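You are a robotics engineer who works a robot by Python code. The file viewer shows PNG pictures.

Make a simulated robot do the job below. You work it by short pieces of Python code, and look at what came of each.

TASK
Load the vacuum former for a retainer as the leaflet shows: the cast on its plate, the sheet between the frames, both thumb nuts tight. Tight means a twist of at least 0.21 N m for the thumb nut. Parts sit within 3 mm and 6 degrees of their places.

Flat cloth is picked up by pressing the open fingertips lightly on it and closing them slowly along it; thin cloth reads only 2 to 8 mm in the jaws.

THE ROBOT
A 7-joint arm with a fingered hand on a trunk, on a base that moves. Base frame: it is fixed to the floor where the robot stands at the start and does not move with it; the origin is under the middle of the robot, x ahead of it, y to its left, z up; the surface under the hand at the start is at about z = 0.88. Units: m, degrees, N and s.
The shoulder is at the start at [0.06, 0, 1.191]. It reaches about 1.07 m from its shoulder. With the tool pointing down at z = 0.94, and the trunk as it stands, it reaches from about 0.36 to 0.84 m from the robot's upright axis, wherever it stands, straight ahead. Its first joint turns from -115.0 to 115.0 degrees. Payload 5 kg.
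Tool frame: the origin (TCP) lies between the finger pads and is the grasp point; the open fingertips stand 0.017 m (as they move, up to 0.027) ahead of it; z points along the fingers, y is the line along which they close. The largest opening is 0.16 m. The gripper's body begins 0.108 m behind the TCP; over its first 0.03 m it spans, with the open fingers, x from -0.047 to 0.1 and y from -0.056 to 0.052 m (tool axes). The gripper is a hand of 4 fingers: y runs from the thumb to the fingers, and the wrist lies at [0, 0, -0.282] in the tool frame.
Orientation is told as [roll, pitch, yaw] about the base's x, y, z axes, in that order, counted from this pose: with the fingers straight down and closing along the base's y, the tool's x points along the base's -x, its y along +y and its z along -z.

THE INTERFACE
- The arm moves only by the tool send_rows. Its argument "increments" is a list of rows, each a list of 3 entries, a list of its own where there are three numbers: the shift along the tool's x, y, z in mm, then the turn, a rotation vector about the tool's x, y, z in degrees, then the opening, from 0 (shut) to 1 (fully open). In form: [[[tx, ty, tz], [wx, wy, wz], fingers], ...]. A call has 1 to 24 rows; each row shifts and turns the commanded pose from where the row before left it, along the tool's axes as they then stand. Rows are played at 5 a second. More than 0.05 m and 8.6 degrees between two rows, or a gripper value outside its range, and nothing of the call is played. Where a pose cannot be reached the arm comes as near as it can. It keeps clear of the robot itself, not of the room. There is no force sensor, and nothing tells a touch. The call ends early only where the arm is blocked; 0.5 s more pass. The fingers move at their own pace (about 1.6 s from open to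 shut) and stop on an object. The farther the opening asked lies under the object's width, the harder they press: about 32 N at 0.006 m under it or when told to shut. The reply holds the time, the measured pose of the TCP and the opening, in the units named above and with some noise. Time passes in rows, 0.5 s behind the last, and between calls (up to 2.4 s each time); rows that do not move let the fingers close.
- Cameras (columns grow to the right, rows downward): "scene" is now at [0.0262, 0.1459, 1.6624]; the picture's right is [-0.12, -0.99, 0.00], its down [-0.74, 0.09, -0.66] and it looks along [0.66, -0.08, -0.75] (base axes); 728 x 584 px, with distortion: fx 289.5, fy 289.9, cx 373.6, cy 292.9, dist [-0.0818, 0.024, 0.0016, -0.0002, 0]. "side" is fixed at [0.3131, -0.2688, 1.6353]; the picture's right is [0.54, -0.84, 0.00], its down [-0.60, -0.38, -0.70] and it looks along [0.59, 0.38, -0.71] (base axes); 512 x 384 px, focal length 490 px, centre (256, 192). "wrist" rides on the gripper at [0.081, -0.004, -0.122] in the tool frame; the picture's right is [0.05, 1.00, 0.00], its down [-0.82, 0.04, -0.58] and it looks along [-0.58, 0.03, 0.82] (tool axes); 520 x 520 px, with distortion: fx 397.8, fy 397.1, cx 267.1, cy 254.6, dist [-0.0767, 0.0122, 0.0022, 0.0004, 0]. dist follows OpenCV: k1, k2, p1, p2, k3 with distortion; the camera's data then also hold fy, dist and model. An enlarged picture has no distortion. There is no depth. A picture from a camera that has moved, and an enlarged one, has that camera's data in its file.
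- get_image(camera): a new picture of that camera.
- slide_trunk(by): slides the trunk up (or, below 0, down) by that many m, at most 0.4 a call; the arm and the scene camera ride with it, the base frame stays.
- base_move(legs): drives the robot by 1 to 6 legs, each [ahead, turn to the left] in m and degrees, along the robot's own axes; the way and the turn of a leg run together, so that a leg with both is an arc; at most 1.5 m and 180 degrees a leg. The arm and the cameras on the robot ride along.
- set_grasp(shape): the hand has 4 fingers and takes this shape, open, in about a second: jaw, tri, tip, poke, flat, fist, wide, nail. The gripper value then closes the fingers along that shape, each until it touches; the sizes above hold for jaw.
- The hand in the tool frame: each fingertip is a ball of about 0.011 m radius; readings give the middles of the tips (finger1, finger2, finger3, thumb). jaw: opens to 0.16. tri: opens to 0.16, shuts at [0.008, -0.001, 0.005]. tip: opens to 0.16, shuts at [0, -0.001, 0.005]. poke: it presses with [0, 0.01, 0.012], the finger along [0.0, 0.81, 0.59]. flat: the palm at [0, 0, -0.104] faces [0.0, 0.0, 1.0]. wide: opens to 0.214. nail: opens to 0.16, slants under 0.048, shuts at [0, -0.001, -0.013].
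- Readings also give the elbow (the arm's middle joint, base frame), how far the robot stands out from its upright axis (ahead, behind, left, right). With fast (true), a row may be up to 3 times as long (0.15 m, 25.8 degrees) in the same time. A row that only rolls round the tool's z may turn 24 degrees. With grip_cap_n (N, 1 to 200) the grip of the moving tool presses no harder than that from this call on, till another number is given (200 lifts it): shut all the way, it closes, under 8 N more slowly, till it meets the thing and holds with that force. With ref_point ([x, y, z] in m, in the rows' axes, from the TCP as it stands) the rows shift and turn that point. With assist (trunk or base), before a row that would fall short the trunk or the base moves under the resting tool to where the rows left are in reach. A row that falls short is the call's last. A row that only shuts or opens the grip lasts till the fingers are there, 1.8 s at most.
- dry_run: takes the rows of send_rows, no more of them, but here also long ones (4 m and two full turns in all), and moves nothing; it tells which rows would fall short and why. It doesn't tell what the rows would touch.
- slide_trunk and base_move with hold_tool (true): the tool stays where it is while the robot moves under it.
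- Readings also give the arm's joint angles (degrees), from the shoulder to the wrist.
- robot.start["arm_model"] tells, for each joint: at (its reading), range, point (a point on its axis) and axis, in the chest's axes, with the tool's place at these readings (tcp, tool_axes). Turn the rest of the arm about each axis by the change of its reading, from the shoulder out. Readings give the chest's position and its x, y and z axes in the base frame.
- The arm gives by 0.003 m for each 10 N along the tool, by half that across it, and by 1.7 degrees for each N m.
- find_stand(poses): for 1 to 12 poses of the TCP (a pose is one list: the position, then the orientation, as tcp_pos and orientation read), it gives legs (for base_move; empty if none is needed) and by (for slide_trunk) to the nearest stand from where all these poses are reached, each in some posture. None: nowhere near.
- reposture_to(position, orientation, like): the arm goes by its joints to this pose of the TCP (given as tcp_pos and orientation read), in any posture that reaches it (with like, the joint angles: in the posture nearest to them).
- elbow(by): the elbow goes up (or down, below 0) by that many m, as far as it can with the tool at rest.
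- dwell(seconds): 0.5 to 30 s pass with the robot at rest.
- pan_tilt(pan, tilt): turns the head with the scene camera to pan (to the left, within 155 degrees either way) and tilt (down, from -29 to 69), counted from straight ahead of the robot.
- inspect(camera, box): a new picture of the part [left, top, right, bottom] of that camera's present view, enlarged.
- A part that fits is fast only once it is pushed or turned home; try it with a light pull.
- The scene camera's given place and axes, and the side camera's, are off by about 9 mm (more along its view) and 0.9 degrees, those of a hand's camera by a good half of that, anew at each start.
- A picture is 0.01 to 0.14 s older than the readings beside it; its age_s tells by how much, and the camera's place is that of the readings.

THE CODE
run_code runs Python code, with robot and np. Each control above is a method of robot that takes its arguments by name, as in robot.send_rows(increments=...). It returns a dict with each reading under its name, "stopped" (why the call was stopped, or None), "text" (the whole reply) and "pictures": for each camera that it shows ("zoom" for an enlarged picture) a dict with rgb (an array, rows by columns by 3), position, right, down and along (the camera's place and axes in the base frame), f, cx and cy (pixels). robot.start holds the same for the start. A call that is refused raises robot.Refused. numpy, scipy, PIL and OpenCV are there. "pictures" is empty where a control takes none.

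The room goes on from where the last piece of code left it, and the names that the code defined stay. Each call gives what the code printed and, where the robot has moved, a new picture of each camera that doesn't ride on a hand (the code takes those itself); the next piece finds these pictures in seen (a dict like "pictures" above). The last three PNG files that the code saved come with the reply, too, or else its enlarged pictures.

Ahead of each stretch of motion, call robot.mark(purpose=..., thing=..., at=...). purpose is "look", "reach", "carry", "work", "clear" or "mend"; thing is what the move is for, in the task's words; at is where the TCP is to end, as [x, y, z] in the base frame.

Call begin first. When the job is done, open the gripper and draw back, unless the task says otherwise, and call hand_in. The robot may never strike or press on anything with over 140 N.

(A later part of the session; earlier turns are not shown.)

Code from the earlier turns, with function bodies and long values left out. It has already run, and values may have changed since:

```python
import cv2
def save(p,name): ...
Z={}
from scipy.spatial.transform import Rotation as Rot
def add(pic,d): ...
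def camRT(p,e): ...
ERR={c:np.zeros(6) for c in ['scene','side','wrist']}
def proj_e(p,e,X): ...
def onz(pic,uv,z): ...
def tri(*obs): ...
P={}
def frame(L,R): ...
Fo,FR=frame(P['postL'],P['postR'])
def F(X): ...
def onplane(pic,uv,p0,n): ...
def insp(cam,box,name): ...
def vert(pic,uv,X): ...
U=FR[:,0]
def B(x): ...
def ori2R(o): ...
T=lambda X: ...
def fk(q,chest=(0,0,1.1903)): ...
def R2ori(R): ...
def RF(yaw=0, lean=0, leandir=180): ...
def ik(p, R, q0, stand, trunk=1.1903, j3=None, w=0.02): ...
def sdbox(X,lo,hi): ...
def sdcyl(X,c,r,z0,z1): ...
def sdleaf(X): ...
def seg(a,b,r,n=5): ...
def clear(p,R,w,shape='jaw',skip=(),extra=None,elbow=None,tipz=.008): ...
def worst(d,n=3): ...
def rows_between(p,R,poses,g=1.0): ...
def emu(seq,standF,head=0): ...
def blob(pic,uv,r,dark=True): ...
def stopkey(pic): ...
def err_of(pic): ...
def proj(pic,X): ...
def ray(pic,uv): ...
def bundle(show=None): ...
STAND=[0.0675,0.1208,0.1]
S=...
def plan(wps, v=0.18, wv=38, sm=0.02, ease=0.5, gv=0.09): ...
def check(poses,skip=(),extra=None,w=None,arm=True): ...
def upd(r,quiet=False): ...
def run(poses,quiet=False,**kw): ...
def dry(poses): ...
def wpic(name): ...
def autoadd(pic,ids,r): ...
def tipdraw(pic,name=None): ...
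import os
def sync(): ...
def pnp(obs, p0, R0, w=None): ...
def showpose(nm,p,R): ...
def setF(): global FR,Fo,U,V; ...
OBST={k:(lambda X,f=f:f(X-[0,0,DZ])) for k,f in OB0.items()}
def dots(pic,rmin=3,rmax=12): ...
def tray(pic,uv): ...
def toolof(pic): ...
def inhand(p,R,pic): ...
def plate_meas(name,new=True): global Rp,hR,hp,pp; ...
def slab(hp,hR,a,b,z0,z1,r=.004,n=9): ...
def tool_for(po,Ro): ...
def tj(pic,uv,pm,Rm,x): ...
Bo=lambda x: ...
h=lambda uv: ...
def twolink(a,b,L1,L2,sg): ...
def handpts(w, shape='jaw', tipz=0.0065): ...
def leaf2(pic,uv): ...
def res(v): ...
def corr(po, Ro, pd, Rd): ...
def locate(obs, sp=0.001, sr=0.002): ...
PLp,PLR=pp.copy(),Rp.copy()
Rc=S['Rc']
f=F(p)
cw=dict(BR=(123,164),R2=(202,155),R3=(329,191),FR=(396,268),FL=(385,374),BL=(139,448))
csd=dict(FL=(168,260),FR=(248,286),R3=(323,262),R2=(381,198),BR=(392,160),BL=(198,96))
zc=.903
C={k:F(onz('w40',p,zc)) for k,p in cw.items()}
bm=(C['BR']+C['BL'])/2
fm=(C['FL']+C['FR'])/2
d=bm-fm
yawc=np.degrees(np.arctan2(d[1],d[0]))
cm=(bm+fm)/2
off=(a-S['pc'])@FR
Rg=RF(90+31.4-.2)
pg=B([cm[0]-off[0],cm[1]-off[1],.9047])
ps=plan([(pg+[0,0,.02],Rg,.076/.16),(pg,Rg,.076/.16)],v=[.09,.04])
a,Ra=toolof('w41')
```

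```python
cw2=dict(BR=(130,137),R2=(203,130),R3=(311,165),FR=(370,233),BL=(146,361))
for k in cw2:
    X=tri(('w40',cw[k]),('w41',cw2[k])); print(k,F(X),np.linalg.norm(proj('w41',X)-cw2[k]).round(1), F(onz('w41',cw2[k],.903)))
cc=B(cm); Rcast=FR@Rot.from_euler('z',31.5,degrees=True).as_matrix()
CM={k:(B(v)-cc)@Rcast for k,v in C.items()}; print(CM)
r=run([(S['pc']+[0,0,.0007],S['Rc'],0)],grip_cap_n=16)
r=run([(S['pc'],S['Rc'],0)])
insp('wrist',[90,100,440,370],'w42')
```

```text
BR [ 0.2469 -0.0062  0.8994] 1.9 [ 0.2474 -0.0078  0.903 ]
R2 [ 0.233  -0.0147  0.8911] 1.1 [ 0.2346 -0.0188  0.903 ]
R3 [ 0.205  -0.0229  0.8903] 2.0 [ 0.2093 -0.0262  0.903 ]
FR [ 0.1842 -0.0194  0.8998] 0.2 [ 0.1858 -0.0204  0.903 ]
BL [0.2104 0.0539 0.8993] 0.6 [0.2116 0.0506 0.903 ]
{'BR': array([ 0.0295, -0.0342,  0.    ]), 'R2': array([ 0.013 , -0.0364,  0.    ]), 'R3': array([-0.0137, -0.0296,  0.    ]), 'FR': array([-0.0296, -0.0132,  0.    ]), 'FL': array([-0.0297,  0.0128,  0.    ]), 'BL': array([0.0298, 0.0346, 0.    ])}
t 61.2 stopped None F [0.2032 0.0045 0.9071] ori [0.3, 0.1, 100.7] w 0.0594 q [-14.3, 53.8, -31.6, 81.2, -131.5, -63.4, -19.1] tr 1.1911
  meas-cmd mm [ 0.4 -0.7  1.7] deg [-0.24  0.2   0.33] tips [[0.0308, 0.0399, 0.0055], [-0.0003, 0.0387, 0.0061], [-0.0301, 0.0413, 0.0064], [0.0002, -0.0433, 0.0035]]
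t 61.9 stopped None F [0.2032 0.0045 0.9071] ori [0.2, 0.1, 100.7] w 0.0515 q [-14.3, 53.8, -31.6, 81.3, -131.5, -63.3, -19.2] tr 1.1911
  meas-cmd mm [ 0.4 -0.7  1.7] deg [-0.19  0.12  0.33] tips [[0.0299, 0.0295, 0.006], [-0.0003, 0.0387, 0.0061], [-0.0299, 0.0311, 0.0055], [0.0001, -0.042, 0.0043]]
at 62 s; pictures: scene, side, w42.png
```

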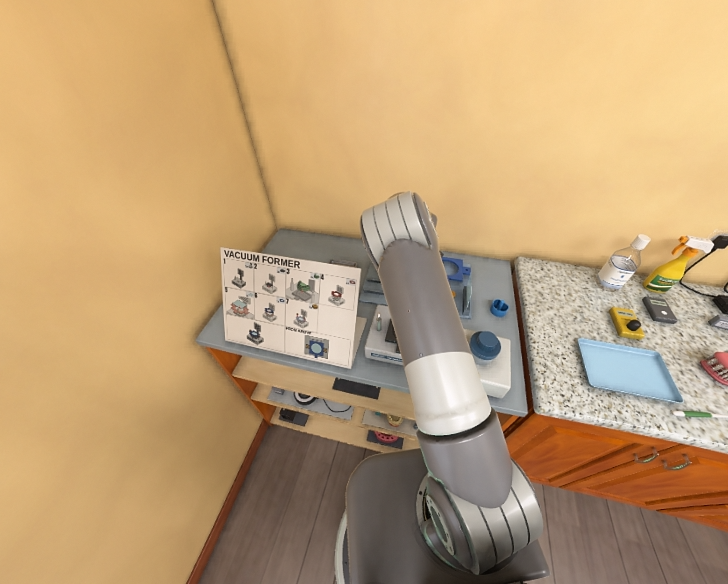

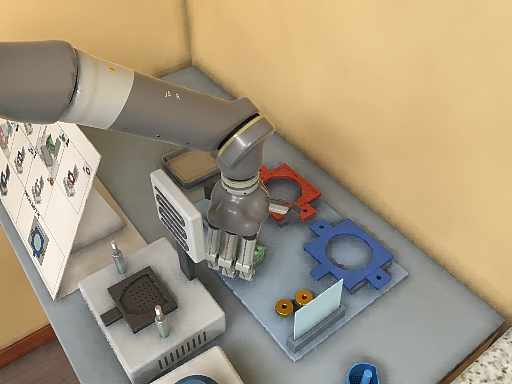

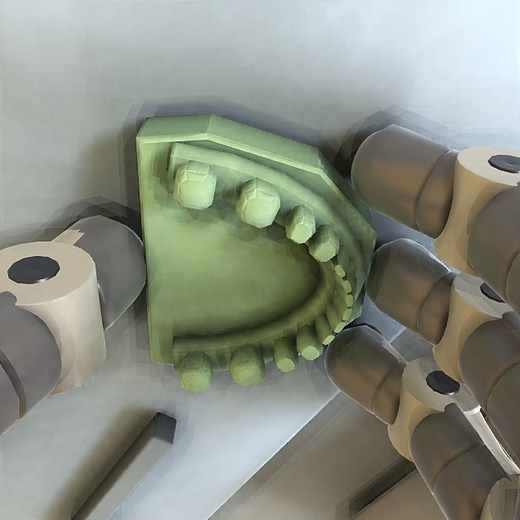

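```python
p=S['pc']; Rc=S['Rc']
r=run([(p,Rc,0)]*3)
insp('wrist',[90,100,440,370],'w43')
robot.mark(purpose='carry',thing='cast',at=list(B([0,0,.97])))
r=run([(p+[0,0,z],Rc,0) for z in [.002,.006,.011,.014]])
insp('wrist',[90,100,440,370],'w44')
```

```text
t 63.0 stopped None F [0.2031 0.0044 0.9066] ori [0.3, 0.1, 100.7] w 0.0469 q [-14.2, 53.8, -31.6, 81.2, -131.5, -63.4, -19.2] tr 1.1911
  meas-cmd mm [ 0.3 -0.7  1.2] deg [-0.24  0.2   0.33] tips [[0.0295, 0.0264, 0.0062], [-0.0005, 0.0377, 0.0062], [-0.0295, 0.0224, 0.0062], [0.0005, -0.0385, 0.004]]
t 64.2 stopped None F [0.2029 0.0049 0.921 ] ori [0.2, 0.1, 100.7] w 0.0452 q [-14.6, 52.6, -32.1, 81.3, -131.6, -64.6, -18.4] tr 1.1911
  meas-cmd mm [ 0.2 -0.3  1.6] deg [-0.19  0.12  0.33] tips [[0.0295, 0.0264, 0.0062], [-0.0005, 0.0377, 0.0062], [-0.0295, 0.0224, 0.0062], [0.0005, -0.0385, 0.004]]
at 64 s; pictures: scene, side, w43.png, w44.png
```

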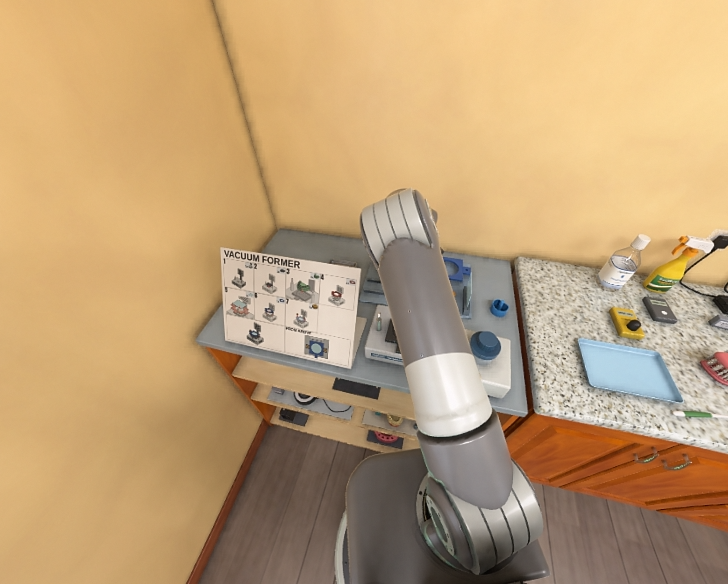

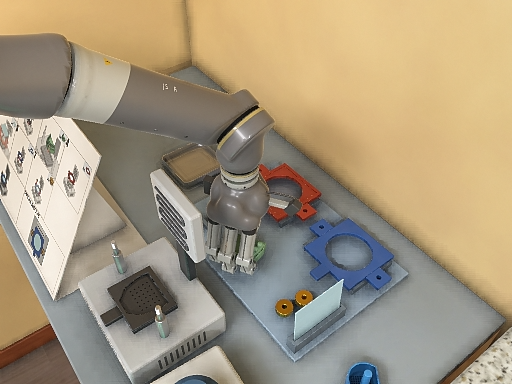

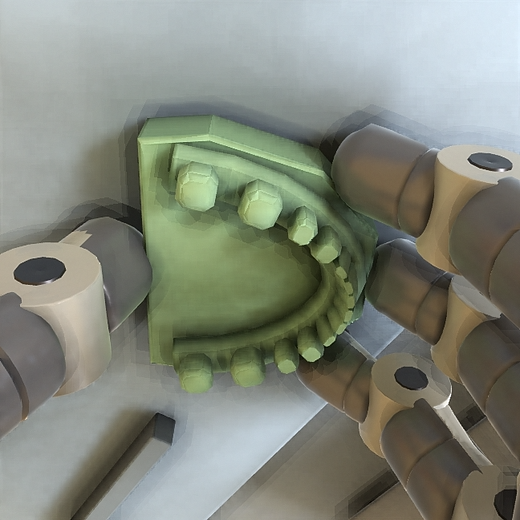

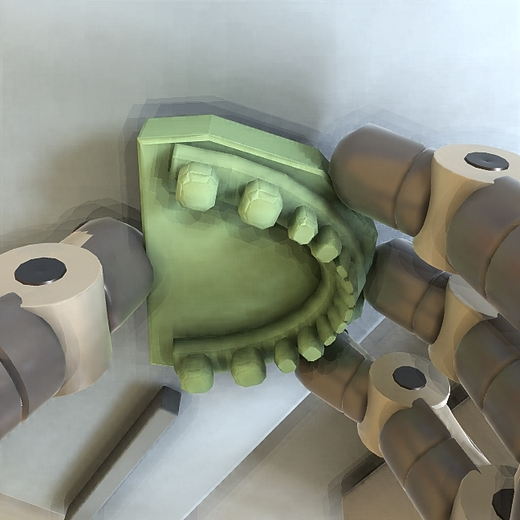

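```python
def shift(a,b,box):
    x0,y0,x1,y1=box; f=lambda n:cv2.GaussianBlur(Z[n]['rgb'].astype(np.float32).mean(2),(0,0),1)
    hpf=lambda g:(g-cv2.GaussianBlur(g,(0,0),5))[y0:y1,x0:x1].copy()
    W=np.eye(2,3,dtype=np.float32); cc_,W=cv2.findTransformECC(hpf(f(a)),hpf(f(b)),W,cv2.MOTION_TRANSLATION); return W[:,2].round(2),round(cc_,2)
print([shift('w43','w44',b) for b in [(170,150,290,235),(290,200,345,300),(172,340,280,385)]])
r=run(plan([(S['pc']+[0,0,.035],S['Rc'],0)],v=.08))
insp('wrist',[90,100,440,370],'w45')
print([shift('w44','w45',b) for b in [(170,150,290,235),(290,200,345,300),(172,340,280,385)]])
```

```text
[(array([ 0.27, -0.44], dtype=float32), 0.98), (array([ 0.25, -0.8 ], dtype=float32), 0.99), (array([0.12, 0.08], dtype=float32), 0.79)]
t 65.5 stopped None F [0.2038 0.0042 0.9537] ori [0.2, 0.1, 100.7] w 0.0452 q [-15.1, 49.9, -33.1, 80.8, -131.9, -68.3, -16.4] tr 1.1905
  meas-cmd mm [ 1.1 -1.  -0.7] deg [-0.19  0.12  0.33] tips [[0.0295, 0.0264, 0.0062], [-0.0005, 0.0377, 0.0062], [-0.0295, 0.0224, 0.0062], [0.0005, -0.0385, 0.004]]
[(array([-0.03, -0.11], dtype=float32), 0.99), (array([-0.  ,  0.01], dtype=float32), 1.0), (array([-0.19, -0.09], dtype=float32), 0.82)]
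at 66 s; pictures: scene, side, w45.png
```

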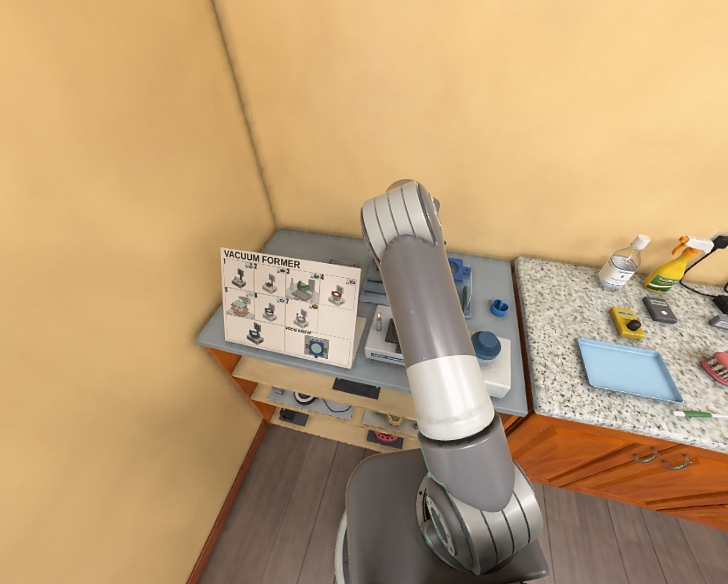

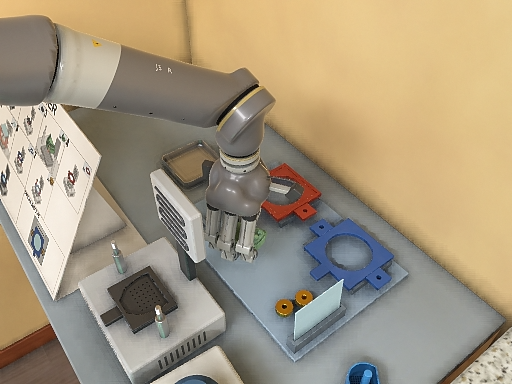

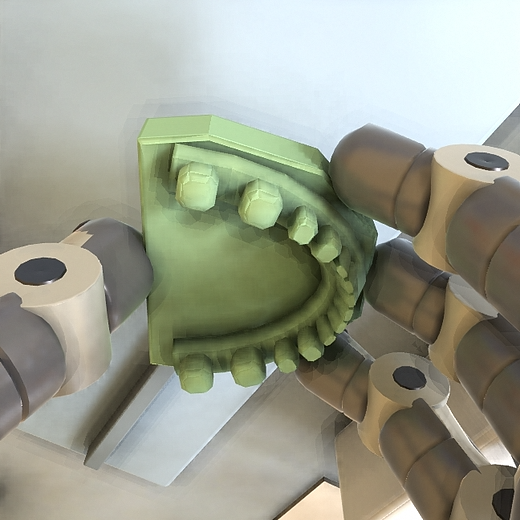

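```python
pk={k:(onplane('w38',uv,PLp,PLR[:,2])-PLp)@PLR for k,uv in dict(BR=(65,144),R2=(146,139),R3=(272,176),FR=(333,249),FL=(320,340),L3=(252,378),L2=(158,390),BL=(95,389)).items()}
for k in pk: print(k,pk[k])
a,Ra=toolof('w45')
def th(pic,uv,z):
    a,Ra=toolof(pic); return (onplane(pic,uv,a+Ra[:,2]*z,Ra[:,2])-a)@Ra
for zz in [.0035,.005]:
    T_={k:th('w45',uv,zz) for k,uv in dict(BR=(138,139),BL=(150,362),FR=(377,234),R2=(208,132),R3=(317,166)).items()}; print(zz,T_)
print({k:th('w45',uv,.018) for k,uv in dict(BR=(147,119),R2=(211,114),R3=(311,148)).items()})
```

```text
BR [ 0.0303 -0.0359 -0.    ]
R2 [ 0.0121 -0.0383  0.    ]
R3 [-0.0166 -0.0316  0.    ]
FR [-0.0333 -0.0137 -0.    ]
FL [-0.0337  0.0148 -0.    ]
L3 [-0.0158  0.0299  0.    ]
L2 [ 0.0116  0.0366 -0.    ]
BL [ 0.0301  0.0375 -0.    ]
0.0035 {'BR': array([ 0.034 , -0.029 ,  0.0035]), 'BL': array([-0.0339, -0.0297,  0.0035]), 'FR': array([0.013 , 0.0295, 0.0035]), 'R2': array([ 0.0366, -0.0131,  0.0035]), 'R3': array([0.0301, 0.0124, 0.0035])}
0.005 {'BR': array([ 0.0334, -0.0293,  0.005 ]), 'BL': array([-0.0353, -0.0301,  0.005 ]), 'FR': array([0.0122, 0.0298, 0.005 ]), 'R2': array([ 0.0361, -0.0132,  0.005 ]), 'R3': array([0.0295, 0.0125, 0.005 ])}
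{'BR': array([ 0.0338, -0.0294,  0.018 ]), 'R2': array([ 0.036 , -0.0136,  0.018 ]), 'R3': array([0.0289, 0.012 , 0.018 ])}
at 66 s; pictures: none, as the robot has not moved
```

```python
insp('side',[140,160,225,290],'s22')
for uf in [.076,.080]:
    print(uf,[F(onplane(p,uv,B([uf,0,0]),U)) for p,uv in [('c2',(310,375)),('c2',(615,421)),('w3',(262,27)),('w3',(515,121))]])
print('coil pts',F(tri(('c2',(345,356)),('s11',(246,226)))),F(tri(('c2',(331,194)),('s11',(232,148)))),F(tri(('c2',(580,378)),('w3',(302,68)),('s11',(313,306)))))
print('thumb distal',th('w45',(40,271),-.02))
a,Ra=toolof('w45'); print(tj('w45',(40,271),a,Ra,.0135))
a,Ra=toolof('w28'); print('s17',tj('s17',(344,118),a,Ra,.0135),tj('s17',(358,55),a,Ra,.016))
a,Ra=toolof('w38'); print('s19',tj('s19',(373,112),a,Ra,.0135),tj('s19',(355,67),a,Ra,.016))
```

```text
0.076 [array([0.076 , 0.0525, 1.044 ]), array([ 0.076 , -0.0535,  1.0465]), array([ 0.076 , -0.0517,  1.0465]), array([0.076, 0.041, 1.04 ])]
0.08 [array([0.08  , 0.054 , 1.0399]), array([ 0.08  , -0.0526,  1.0423]), array([ 0.08  , -0.0487,  1.038 ]), array([0.08  , 0.0466, 1.0313])]
coil pts [0.0735 0.0387 1.059 ] [0.0751 0.039  1.1268] [ 0.0738 -0.042   1.0655]
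thumb distal [ 0.0123 -0.0469 -0.02  ]
[ 0.0135 -0.0462 -0.0218]
s17 [ 0.0135 -0.0595 -0.0231] [ 0.016  -0.0707 -0.0643]
s19 [ 0.0135 -0.078  -0.0232] [ 0.016  -0.0729 -0.0642]
at 66 s; pictures: s22.png
```

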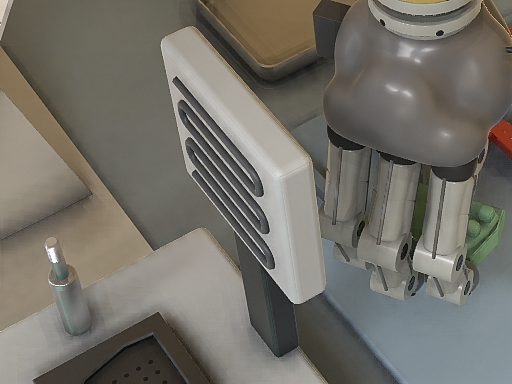

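```python
OBST['heater']=lambda X:sdbox(X,[.080,-.056,1.049],[.092,.056,1.15])-.004
OBST['coil']=lambda X:sdbox(X,[.0745,-.045,1.059],[.08,.045,1.13])-.003
OBST['plate']=lambda X:sdbox(X,[-.069,-.047,.9],[.039,.047,.954])
OBST['leaf']=lambda X:sdleaf(X+[0,.002,-.004])
hp=np.array([-.0004,.0001,.0035]); hR=RF(90).T@FR@Rot.from_euler('z',-0.0,degrees=True).as_matrix()
ex=slab(hp,hR,(-.03,.03),(-.035,.035),-.014,.017)
tipy=[t[1] for t in S['r']['fingertips']]
f=F(S['pc']); Rt=RF(90)
ps=plan([(B([f[0],f[1],1.19]),RF(115),0),(B([.17,0,1.22]),RF(110),0),(B([-.015,0,1.22]),RF(95),0),(B([-.035,0,1.18]),Rt,0),(B([-.033,0,1.02]),Rt,0),(B([-.022,0,.984]),Rt,0)],v=[.2,.2,.2,.2,.18,.07])
_=check(ps,extra=ex,w=tipy); dry(ps)
r=run(ps); insp('wrist',[90,100,440,370],'w46'); wpic('w47'); insp('side',[85,240,205,350],'s23')
print([shift('w45','w46',b) for b in [(170,150,290,235),(290,200,345,300)]])
```

```text
23 rows; clear plate:11 coil:19 heater:21 former:23 column:25 | ik err 0.0 [ -31.   20.  -33.  124. -151.  -46.   19.]
every row is in reach
t 70.4 stopped None F [-0.0209 -0.0017  0.9854] ori [0.3, 0.0, 69.5] w 0.0452 q [-32.6, 20.5, -35.4, 124.2, -149.3, -47.2, 17.4] tr 1.1907
  meas-cmd mm [ 1.1 -1.7  1.4] deg [-0.    0.3   0.33] tips [[0.0299, 0.0251, 0.0061], [-0.0005, 0.0377, 0.0062], [-0.0295, 0.0224, 0.0062], [0.0005, -0.0385, 0.004]]
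[(array([-0.31,  1.21], dtype=float32), 0.91), (array([-0.69,  0.54], dtype=float32), 0.92)]
at 70 s; pictures: scene, side, w46.png, w47.png, s23.png
```

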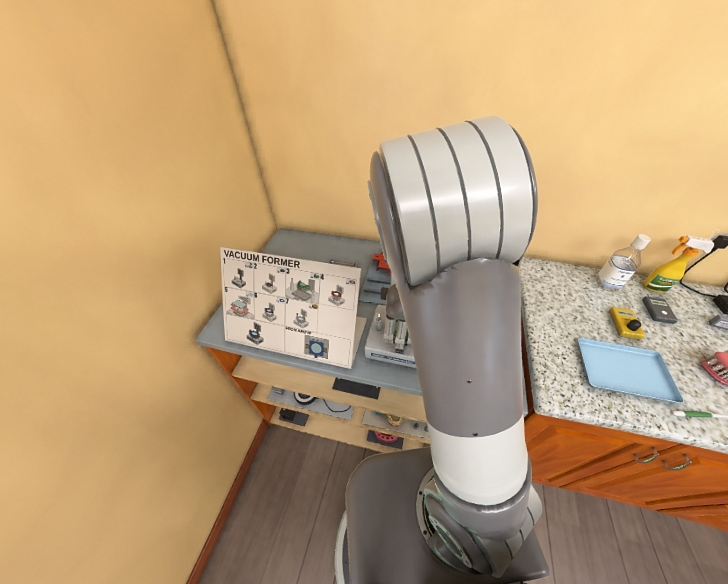

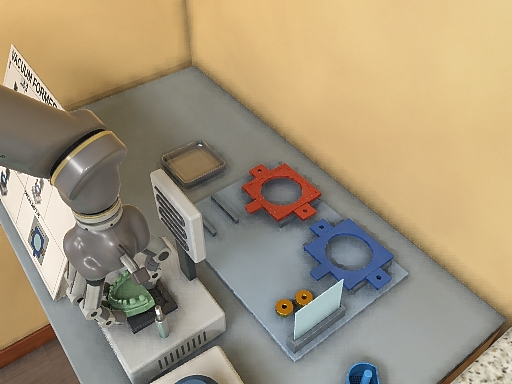

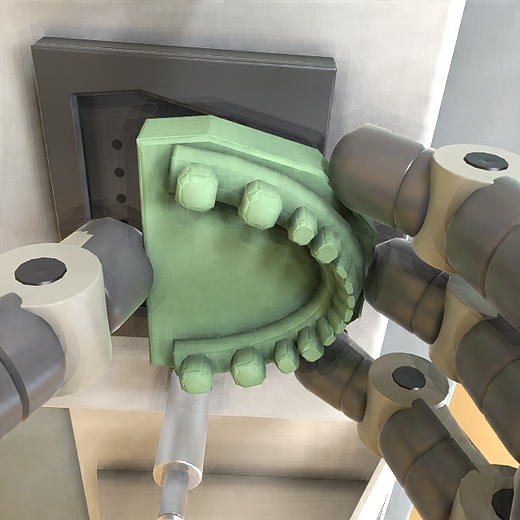

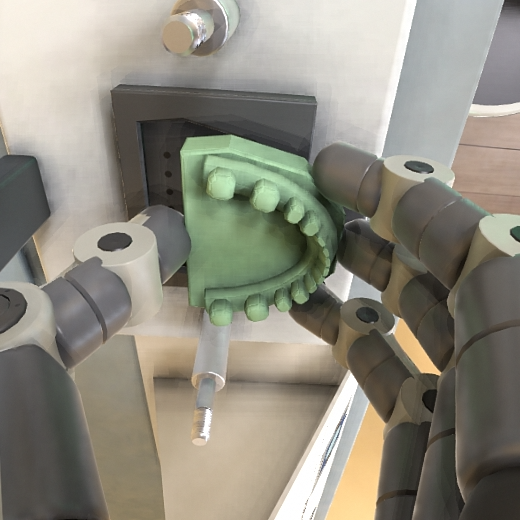

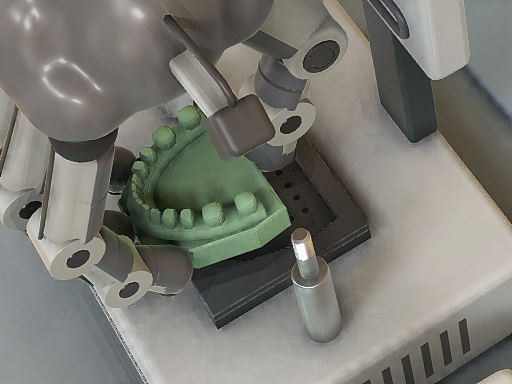

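```python
NZ=[0]
def zoomat(X,half,name=None,cam='wrist',keep=False):
    NZ[0]+=1; name=name or f'z{NZ[0]}'
    if cam=='wrist':
        p=robot.get_image(camera='wrist')['pictures']['wrist']; uv=proj_e(p,ERR['wrist'],X)[0]; W,H=520,520
    else:
        p=Z['full_side'] if cam=='side' else robot.get_image(camera='scene')['pictures']['scene']; uv=proj_e(p,ERR[cam],X)[0]; H,W=p['rgb'].shape[:2]
    hy=half*H/W
    x0=int(np.clip(uv[0]-half,0,W-2*half)); y0=int(np.clip(uv[1]-hy,0,H-2*hy))
    insp(cam,[x0,y0,int(x0+2*half),int(y0+2*hy)],name)
    if not keep: os.remove(name+'.png')
    return name
def studtop(k,half=55):
    n=zoomat(P[k],half); im=cv2.GaussianBlur(Z[n]['rgb'],(0,0),1.2)
    ring=proj(n,P[k]+.0029*np.array([[np.cos(t),np.sin(t),0] for t in np.linspace(0,6.283,24,endpoint=False)])); A=cv2.contourArea(ring.astype(np.float32))
    uv0=proj(n,P[k])[0]; sc=Z[n]['f']/np.linalg.norm(P[k]-Z[n]['position'])*.001; best=None
    for dx in np.arange(-3,3.1,1):
        for dy in np.arange(-3,3.1,.75):
            s=np.round(uv0+np.array([dx,dy])*sc).astype(int)
            if not(0<=s[0]<520 and 0<=s[1]<520): continue
            m=np.zeros((522,522),np.uint8); cv2.floodFill(im.copy(),m,(int(s[0]),int(s[1])),0,(9,9,9),(9,9,9),flags=4|cv2.FLOODFILL_MASK_ONLY|cv2.FLOODFILL_FIXED_RANGE|(1<<8))
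            m=m[1:-1,1:-1]; ys,xs=np.nonzero(m)
            if len(xs)<20: continue
            c=np.array([xs.mean(),ys.mean()]); t=np.zeros((520,520),np.uint8); cv2.fillPoly(t,[np.round(ring-uv0+c).astype(np.int32)],1)
            iou=(t&m).sum()/(t|m).sum()
            if best is None or iou>best[0]: best=(iou,c)
    print(k,'iou',round(best[0],2),'at',best[1].round(1),'pred',uv0.round(1)); return n,best[1],best[0]
def locposts(ks=('postR','postL'),extra=[]):
    o=[]
    for k in ks:
        n,uv,iou=studtop(k)
        if iou>.55: o.append((n,P[k],uv,2))
    if o+extra: locate(o+extra)
    return n
locposts()
a,Ra=toolof('w46'); print('tool',F(a),(Rot.from_matrix(Ra@RF(90).T).as_rotvec(degrees=True)@FR))
print('plate corners',[F(onz('w46',uv,PLp[2])) for uv in [(31,46),(336,69),(71,94)]])
print('thumb',tj('s23',(290,125),a,Ra,.0135),tj('s23',(321,56),a,Ra,.016))
print('cast corners',[F(a+Ra@th('w46',uv,.0035)) for uv in [(137,140),(150,363)]])
print('side tri',F(tri(('w46',(137,140)),('s23',(291,205)))))
```

```text
postR iou 0.96 at [281.3 182.2] pred [264.2 143.1]
postL iou 0.94 at [270.8 253.7] pred [265.6 256.5]
stop fix mm(F) [ 0.4  -1.59  1.1 ] deg [ 0.   -0.01  0.04] res [-0.2 -0.2  0.3  0.2]
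tool [-0.0211 -0.0016  0.9856] [0.0511 0.2951 0.348 ]
plate corners [array([ 0.0393, -0.0473,  0.9538]), array([-0.0386, -0.0469,  0.9538]), array([ 0.0307, -0.0358,  0.9538])]
thumb [ 0.0135 -0.0462 -0.022 ] [ 0.016  -0.0657 -0.0593]
cast corners [array([ 0.0083, -0.0352,  0.9819]), array([0.0084, 0.0329, 0.982 ])]
side tri [ 0.0097 -0.0346  0.981 ]
at 70 s; pictures: 160_zoom.png, 162_zoom.png
```

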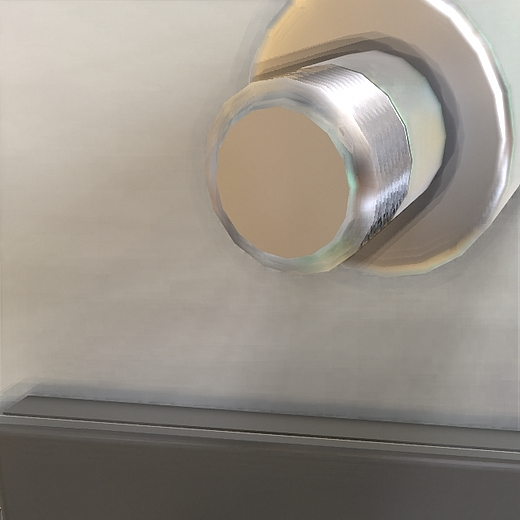

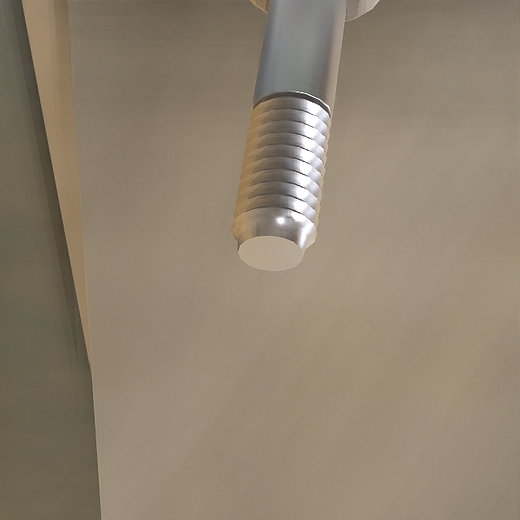

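```python
p=S['pc']; Rc=S['Rc']
pt=p+FR@np.array([.0194,.001,-.0146])
ps=plan([(p+FR@np.array([.009,.001,-.009]),Rc,0),(p+FR@np.array([.0185,.001,-.012]),Rc,0),(pt,Rc,0)],v=[.04,.03,.02],ease=.3)
_=check([(a_+(a-p),b_,c_) for a_,b_,c_ in ps],w=tipy,arm=False)
r=run(ps); locposts(); insp('wrist',[90,100,440,370],'w48'); insp('side',[85,240,205,350],'s24')
a,Ra=toolof('w48'); print('tool',F(a),(a-S['pc'])@FR,(Rot.from_matrix(Ra@RF(90).T).as_rotvec(degrees=True)@FR))
print('cast corners',[F(a+Ra@th('w48',uv,.0035)) for uv in [(137,140),(150,363),(377,234)]])
```

```text
6 rows; clear plate:-2 column:4 heater:6 coil:7 former:10 | ik err 0 [ -33.   20.  -35.  124. -149.  -47.   17.]
t 71.9 stopped None F [-0.0024  0.0001  0.972 ] ori [0.4, -0.1, 69.6] w 0.0448 q [-29.8, 24.2, -33.9, 121.2, -146.7, -47.3, 14.7] tr 1.1908
  meas-cmd mm [ 0.2 -0.9  2.6] deg [0.1  0.4  0.43] tips [[0.0299, 0.0251, 0.0061], [0.0005, 0.037, 0.0063], [-0.0295, 0.0224, 0.0062], [-0.0003, -0.0407, 0.0036]]
postR iou 0.96 at [266.9 213.4] pred [262.5 147.2]
postL iou 0.94 at [266.6 289.4] pred [263.7 279.2]
stop fix mm(F) [ 0.32 -2.16  0.25] deg [-0.02 -0.01  0.01] res [-0.  -0.2  0.   0.1]
tool [-0.0026 -0.0004  0.9731] [-0.     -0.0014  0.0037] [0.0758 0.3694 0.3596]
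cast corners [array([ 0.0268, -0.034 ,  0.9694]), array([0.0269, 0.034 , 0.9694]), array([-0.032 , -0.0137,  0.9698])]
at 72 s; pictures: scene, side, w48.png, s24.png
```

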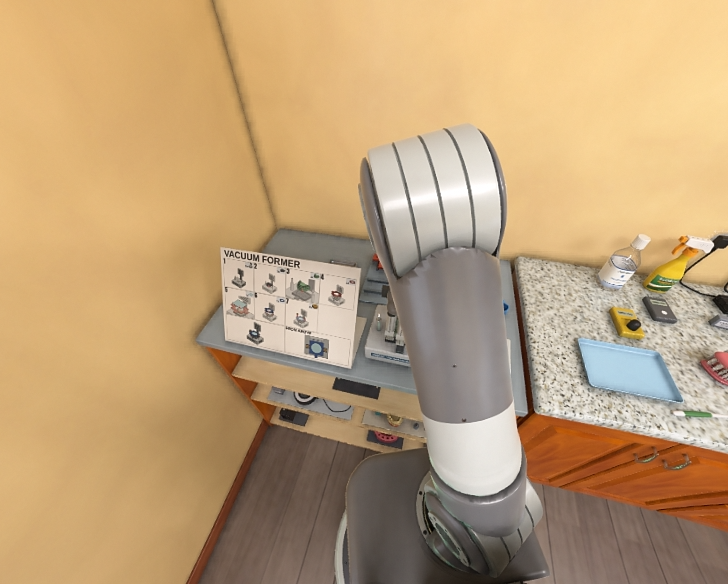

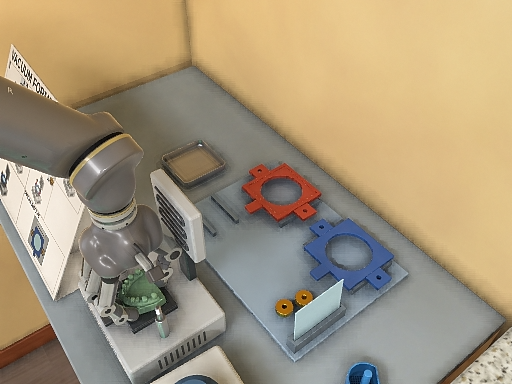

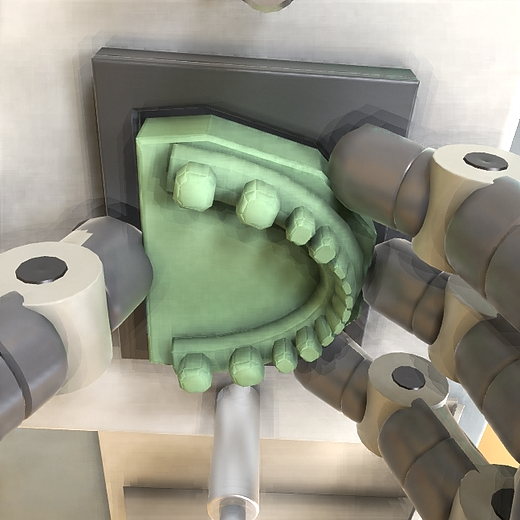

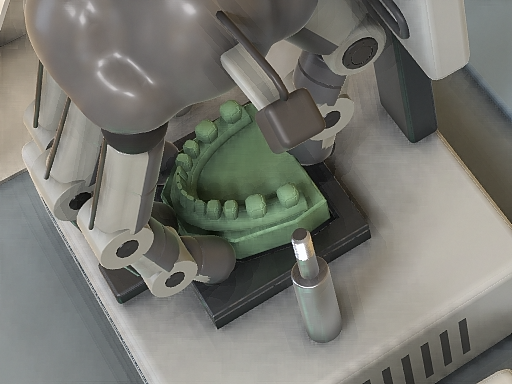

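```python
p=S['pc']+U*.0006+[0,0,.001]; Rc=S['Rc']
r=run([(p,Rc,0)]*3,grip_cap_n=1,quiet=True)
robot.mark(purpose='clear',thing='cast',at=list(B([-.03,0,1.03])))
r=run([(p,Rc,.068/.16)])
locposts(); insp('wrist',[90,100,440,370],'w49'); insp('side',[85,240,205,350],'s25')
```

```text
t 74.5 stopped None F [-0.0065 -0.0014  0.9684] ori [-0.2, 0.0, 69.7] w 0.0755 q [-30.3, 24.0, -34.0, 122.2, -147.2, -45.8, 14.3] tr 1.1896
  meas-cmd mm [-4.5 -2.4 -2. ] deg [ 0.   -0.2   0.53] tips [[0.0298, 0.0462, 0.0071], [-0.0003, 0.0445, 0.0051], [-0.0301, 0.0459, 0.0066], [-0.0004, -0.0531, 0.0032]]
postR iou 0.96 at [277.1 225.3] pred [255.2 227.8]
postL iou 0.96 at [274.9 330.3] pred [266.  325.2]
stop fix mm(F) [ 0.8   0.2  -0.41] deg [-0.01 -0.01  0.01] res [-0.1  0.   0.  -0.1]
at 75 s; pictures: scene, side, w49.png, s25.png
```

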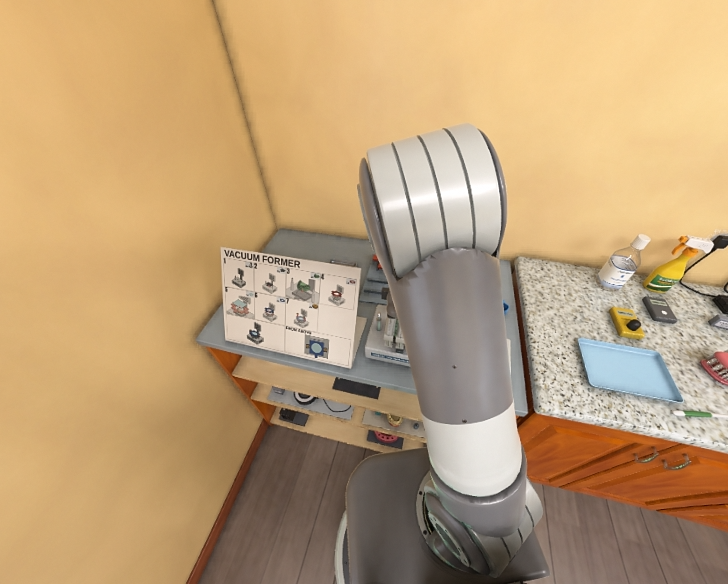

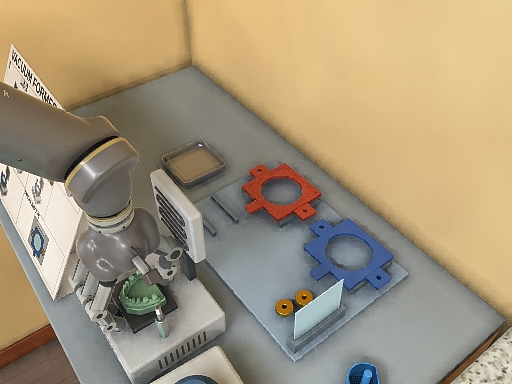

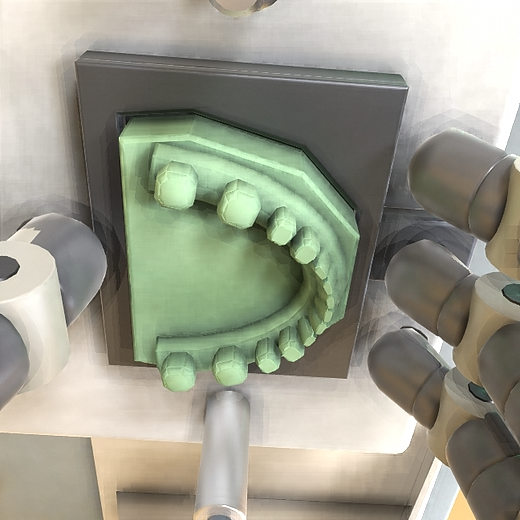

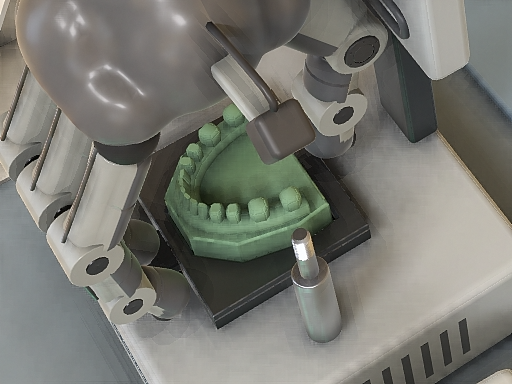

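```python
print('cast corners',[F(onz('w49',uv,.9651)) for uv in [(119,137),(135,361),(359,236)]])
a,Ra=toolof('w49'); print('tool then',F(a),(Rot.from_matrix(Ra@RF(90).T).as_rotvec(degrees=True)@FR),'thumb',tj('s25',(343,116),a,Ra,.0135),tj('s25',(361,52),a,Ra,.016))
locposts(); wpic('w50'); insp('side',[130,205,215,295],'s26')
a,Ra=toolof('w50'); print('tool now',F(a),(Rot.from_matrix(Ra@RF(90).T).as_rotvec(degrees=True)@FR),'cmd',F(S['pc']))
print(robot.dry_run(increments=[[[0,0,0],[0,0,0],.068/.16]])['text'])
```

```text
cast corners [array([ 0.0278, -0.0342,  0.9651]), array([0.0281, 0.0345, 0.9651]), array([-0.0312, -0.0126,  0.9651])]
tool then [-0.006  -0.0008  0.9698] [-0.0473 -0.1888  0.5419] thumb [ 0.0135 -0.0563 -0.0218] [ 0.016  -0.0697 -0.0616]
postR iou 0.96 at [286.2 225.3] pred [286.1 225.4]
postL iou 0.96 at [275.1 330.2] pred [275.  330.1]
stop fix mm(F) [ 0.8   0.2  -0.41] deg [-0.01 -0.01  0.  ] res [-0.1  0.   0.  -0.1]
tool now [-0.006  -0.0008  0.9698] [-0.047  -0.1887  0.5369] cmd [-0.002   0.001   0.9704]
every row is in reach
fingertips at the last pose, as now bent (base frame): [[0.521, 0.11, 0.964], [0.531, 0.138, 0.965], [0.542, 0.166, 0.965], [0.622, 0.104, 0.967]]
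at 75 s; pictures: scene, side, w50.png, s26.png
```

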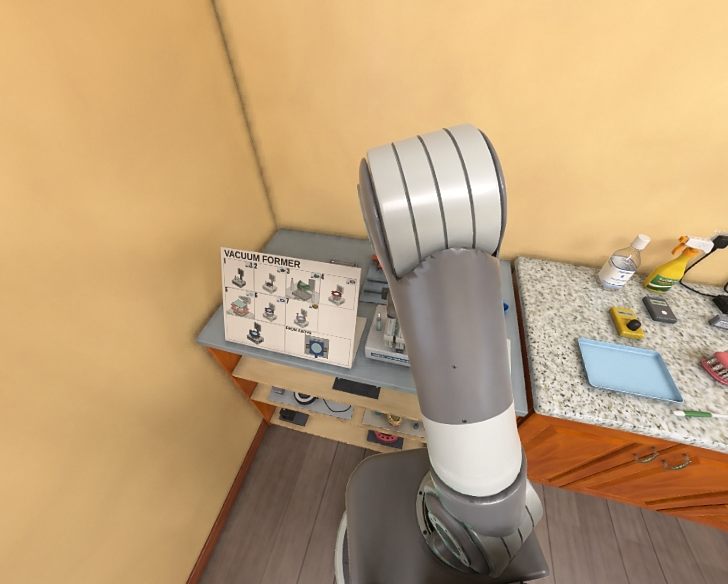

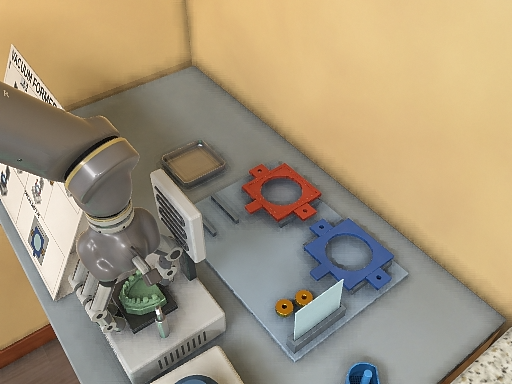

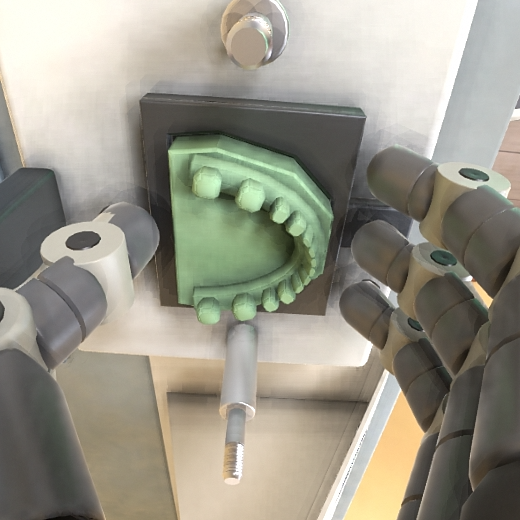

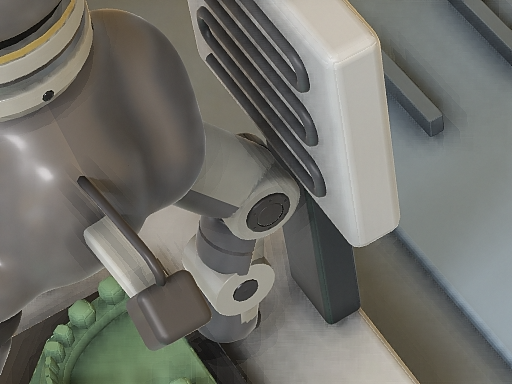

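```python
tip0=B([-.0072+.05,0.001,.9695-.004]); tt=np.array([0,-.05,.004])
ps=[]
for hh,le_,fw in [(.002,1.5,0),(.005,3.5,0),(.009,5,.001),(.015,5,.004),(.023,5,.012),(.034,4,.024),(.052,3,.034),(.075,2,.038)]:
    R=RF(90,le_,180); ps.append((tip0+[0,0,hh]-U*fw-R@tt,R,.068/.16))
for p_,R_,g_ in ps: print(F(p_),worst(clear(p_+FR@[.0012,-.0016,.001],R_,[.046,.045,.046,-.053]),3))
r=run(ps,grip_cap_n=200); locposts(); insp('wrist',[90,0,440,300],'w51'); insp('side',[85,240,205,350],'s27')
```

```text
[-0.0073  0.001   0.9702] plate:-3 column:5 heater:7
[-0.0074  0.001   0.9714] plate:-3 heater:7 column:8
[-0.0084  0.001   0.9741] plate:-2 heater:7 coil:9
[-0.0114  0.001   0.9801] plate:4 coil:8 heater:8
[-0.0194  0.001   0.9881] plate:12 coil:12 heater:16
[-0.0314  0.001   1.    ] coil:23 plate:25 heater:27
[-0.0413  0.001   1.0189] coil:31 heater:36 plate:47
[-0.0453  0.001   1.0428] coil:34 heater:39 column:58
t 76.9 stopped None F [-0.0436 -0.0007  1.0425] ori [-1.8, 0.0, 69.6] w 0.0677 q [-49.6, 10.7, -50.0, 127.1, -155.4, -52.0, 26.5] tr 1.1902
  meas-cmd mm [ 1.7 -1.7 -0.3] deg [-0.    0.2   0.43] tips [[0.0306, 0.044, 0.0053], [-0.0002, 0.0441, 0.0065], [-0.0299, 0.0441, 0.0055], [0.0001, -0.047, 0.0046]]
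postR iou 0.97 at [276.8  70.2] pred [264.3  49.1]
postL iou 0.95 at [273.9 268.3] pred [264.5 257.7]
stop fix mm(F) [ 0.79 -1.09 -0.26] deg [-0.04 -0.02 -0.06] res [ 0.1 -0.1 -0.3 -0.1]
at 77 s; pictures: scene, side, w51.png, s27.png
```

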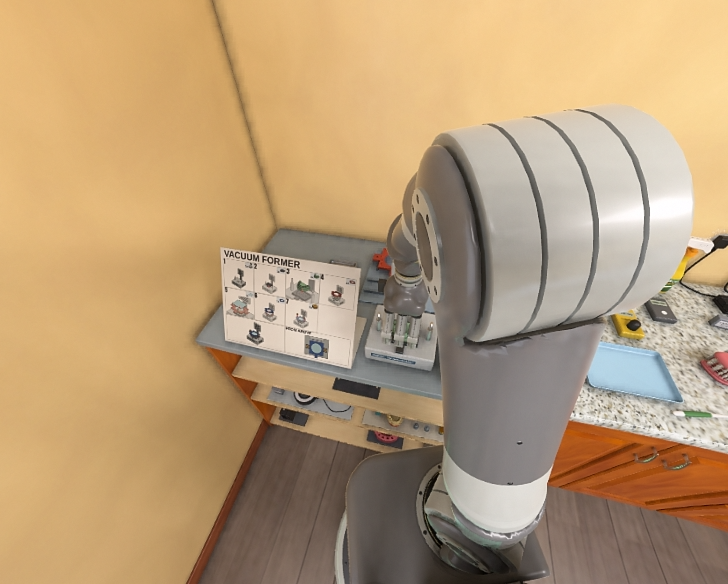

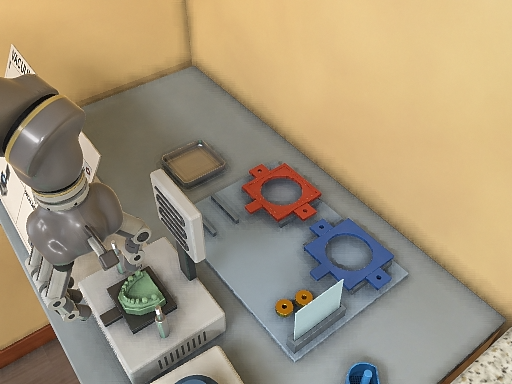

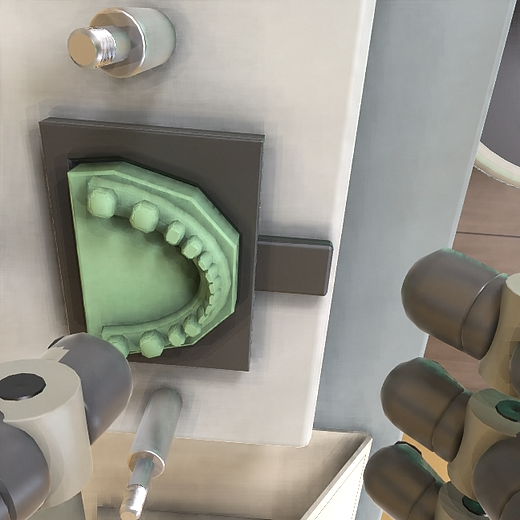

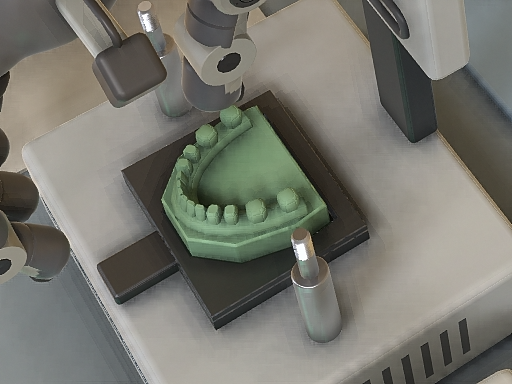

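```python
print('cast',[F(onz('w51',uv,.9651)) for uv in [(67,175),(240,234),(235,310)]])
print([shift('s25','s27',b) for b in [(235,185,305,228),(180,190,245,230),(210,290,260,330)]])
print('plate',[F(onz('w51',uv,PLp[2])) for uv in [(39,123),(264,141),(248,371)]])
for k in ['rL','rR','rFL','rFR','rBL','rBR','qFL','qFR','qBL','bL','bR','bFL','bFR']: print(k,F(P[k]))
zr=P['rL'][2]
print('red tab',[F(onz('w11',uv,zr)) for uv in [(368,96),(377,206),(228,90),(246,200)]])
def circ(X):
    X=np.array(X)[:,:2]; s=np.linalg.lstsq(np.c_[2*X,np.ones(len(X))],(X**2).sum(1),rcond=None)[0]; return s[:2],np.sqrt(s[2]+s[:2]@s[:2])
print('red hole',circ([F(onz('s5',uv,zr)) for uv in [(143,197),(260,112),(376,200),(265,277),(170,140),(340,137),(345,252),(180,250)]]))
print('thick',vert('s5',(380,366),onz('s5',(380,354),zr))-zr,vert('s5',(90,326),onz('s5',(90,314),zr))-zr, vert('w11',(381,200),onz('w11',(377,206),zr))-zr)
```

```text
cast [array([ 0.0269, -0.0332,  0.9651]), array([-0.0336, -0.0176,  0.9651]), array([-0.033 ,  0.0125,  0.9651])]
[(array([-2.53,  1.27], dtype=float32), 0.98), (array([-2.85,  1.52], dtype=float32), 0.97), (array([-1.56,  0.7 ], dtype=float32), 0.98)]
plate [array([ 0.0385, -0.0469,  0.9538]), array([-0.0398, -0.0471,  0.9538]), array([-0.0392,  0.0469,  0.9538])]
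rL [0.3598 0.1623 0.9103]
rR [0.3631 0.0139 0.9104]
rFL [0.3008 0.1454 0.9115]
rFR [0.3028 0.0266 0.9117]
rBL [0.418  0.1481 0.9116]
rBR [0.4207 0.0305 0.9116]
qFL [0.3086 0.1381 0.9116]
qFR [0.3101 0.0349 0.9115]
qBL [0.4114 0.1405 0.9115]
bL [ 0.361  -0.0371  0.9103]
bR [ 0.3641 -0.1855  0.9104]
bFL [ 0.3004 -0.0545  0.9103]
bFR [ 0.3045 -0.1712  0.9103]
red tab [array([0.2715, 0.0742, 0.9103]), array([0.272 , 0.0962, 0.9103]), array([0.3007, 0.0752, 0.9103]), array([0.3011, 0.0971, 0.9103])]
red hole (array([0.3616, 0.0879]), np.float64(0.043995876971479796))
thick -0.006475753687691488 -0.006539023025617041 -0.004433649629944192
at 77 s; pictures: none, as the robot has not moved
```

```python
OBST['cast']=lambda X:np.minimum(sdbox(X,[-.034,-.036,.9],[.028,.036,.965]),sdbox(X,[-.029,-.032,.9],[.022,.032,.982]))
OBST['heater']=lambda X:sdbox(X,[.074,-.06,1.040],[.096,.06,1.155])
ro,rR_=frame(P['rL'],P['rR']); ro[2]=zr; yawr=np.degrees(np.arctan2(*(FR.T@rR_)[[1,0],0])); print(F(ro),yawr)
gp=F(ro-rR_[:,0]*.0658); Rg=RF(90+yawr-.3)
ps=plan([(B([-.04,0,1.19]),RF(90),.06/.16),(B([-.005,.005,1.215]),RF(90),.06/.16),(B([.17,.05,1.205]),Rg,.06/.16),(B([.27,gp[1],1.08]),Rg,.06/.16),(B([gp[0],gp[1],1.02]),Rg,.06/.16),(B([gp[0],gp[1],.97]),Rg,.06/.16)],v=[.22,.22,.22,.2,.18,.12])
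_=check(ps); dry(ps)
for j3 in [-50,-30,-15]:
    q,e,pts=ik(B([gp[0],gp[1],.912]),Rg,np.array([0,70,j3,40,-140,-80,30.]),STAND,1.19,j3=j3); print(j3,q.round(),e,worst(clear(B([gp[0],gp[1],.912]),Rg,.06,elbow=pts[3]),4))
```

```text
[0.3614 0.0881 0.9103] 1.2923208152927115
20 rows; clear heater:30 coil:36 cast:50 postL:61 table:62 | ik err 0.0 [ -14.   71.  -50.   41. -103.  -97.   33.]
every row is in reach
-50 [ -15.   75.  -50.   43. -103.  -91.   29.] 3.319516009873381e-13 table:4 heater:15 coil:39 leaf:56
-30 [  -9.   71.  -30.   43. -126.  -85.   32.] 4.2626793510055526e-13 table:4 heater:26 coil:50 leaf:79
-15 [  -4.   69.  -15.   43. -141.  -83.   37.] 3.8736335300399535e-13 table:4 heater:31 coil:56 leaf:93
at 77 s; pictures: scene, side
```

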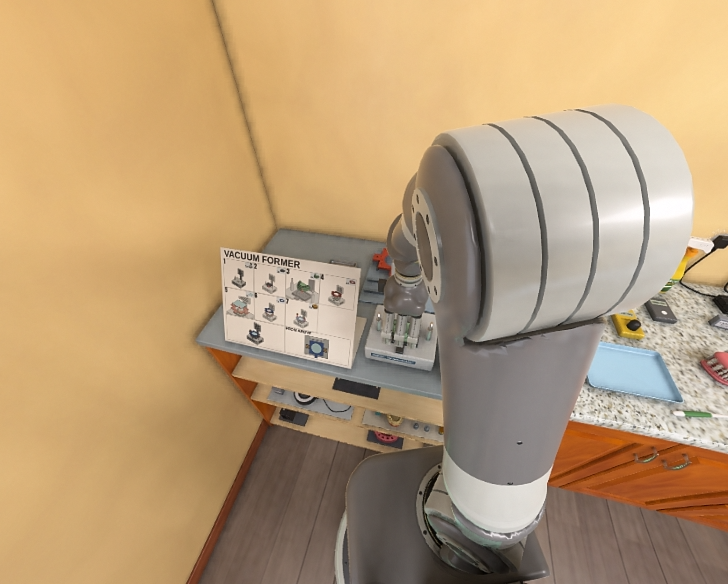

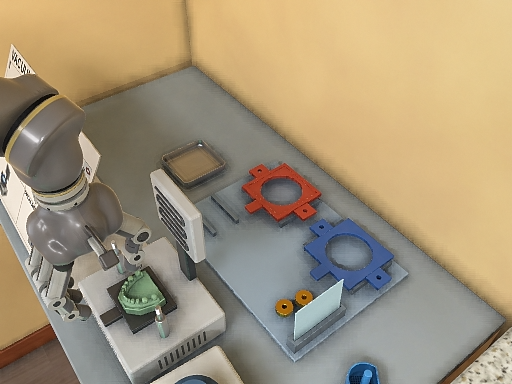

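```python
robot.mark(purpose='reach',thing='lower (red) frame',at=list(B([gp[0],gp[1],.912])))
r=run(ps); wpic('w52'); insp('wrist',[0,0,300,300],'w53')
```

```text
t 81.4 stopped None F [0.2956 0.0861 0.9702] ori [0.3, -0.3, 70.5] w 0.0605 q [-11.3, 69.1, -39.7, 40.9, -114.0, -94.1, 33.6] tr 1.1902
  meas-cmd mm [-0.1 -0.6  0.2] deg [0.29 0.31 0.34] tips [[0.0295, 0.0408, 0.0057], [0.0003, 0.0398, 0.0064], [-0.0306, 0.0413, 0.0066], [0.0, -0.0426, 0.0041]]
at 81 s; pictures: scene, side, w52.png, w53.png
```

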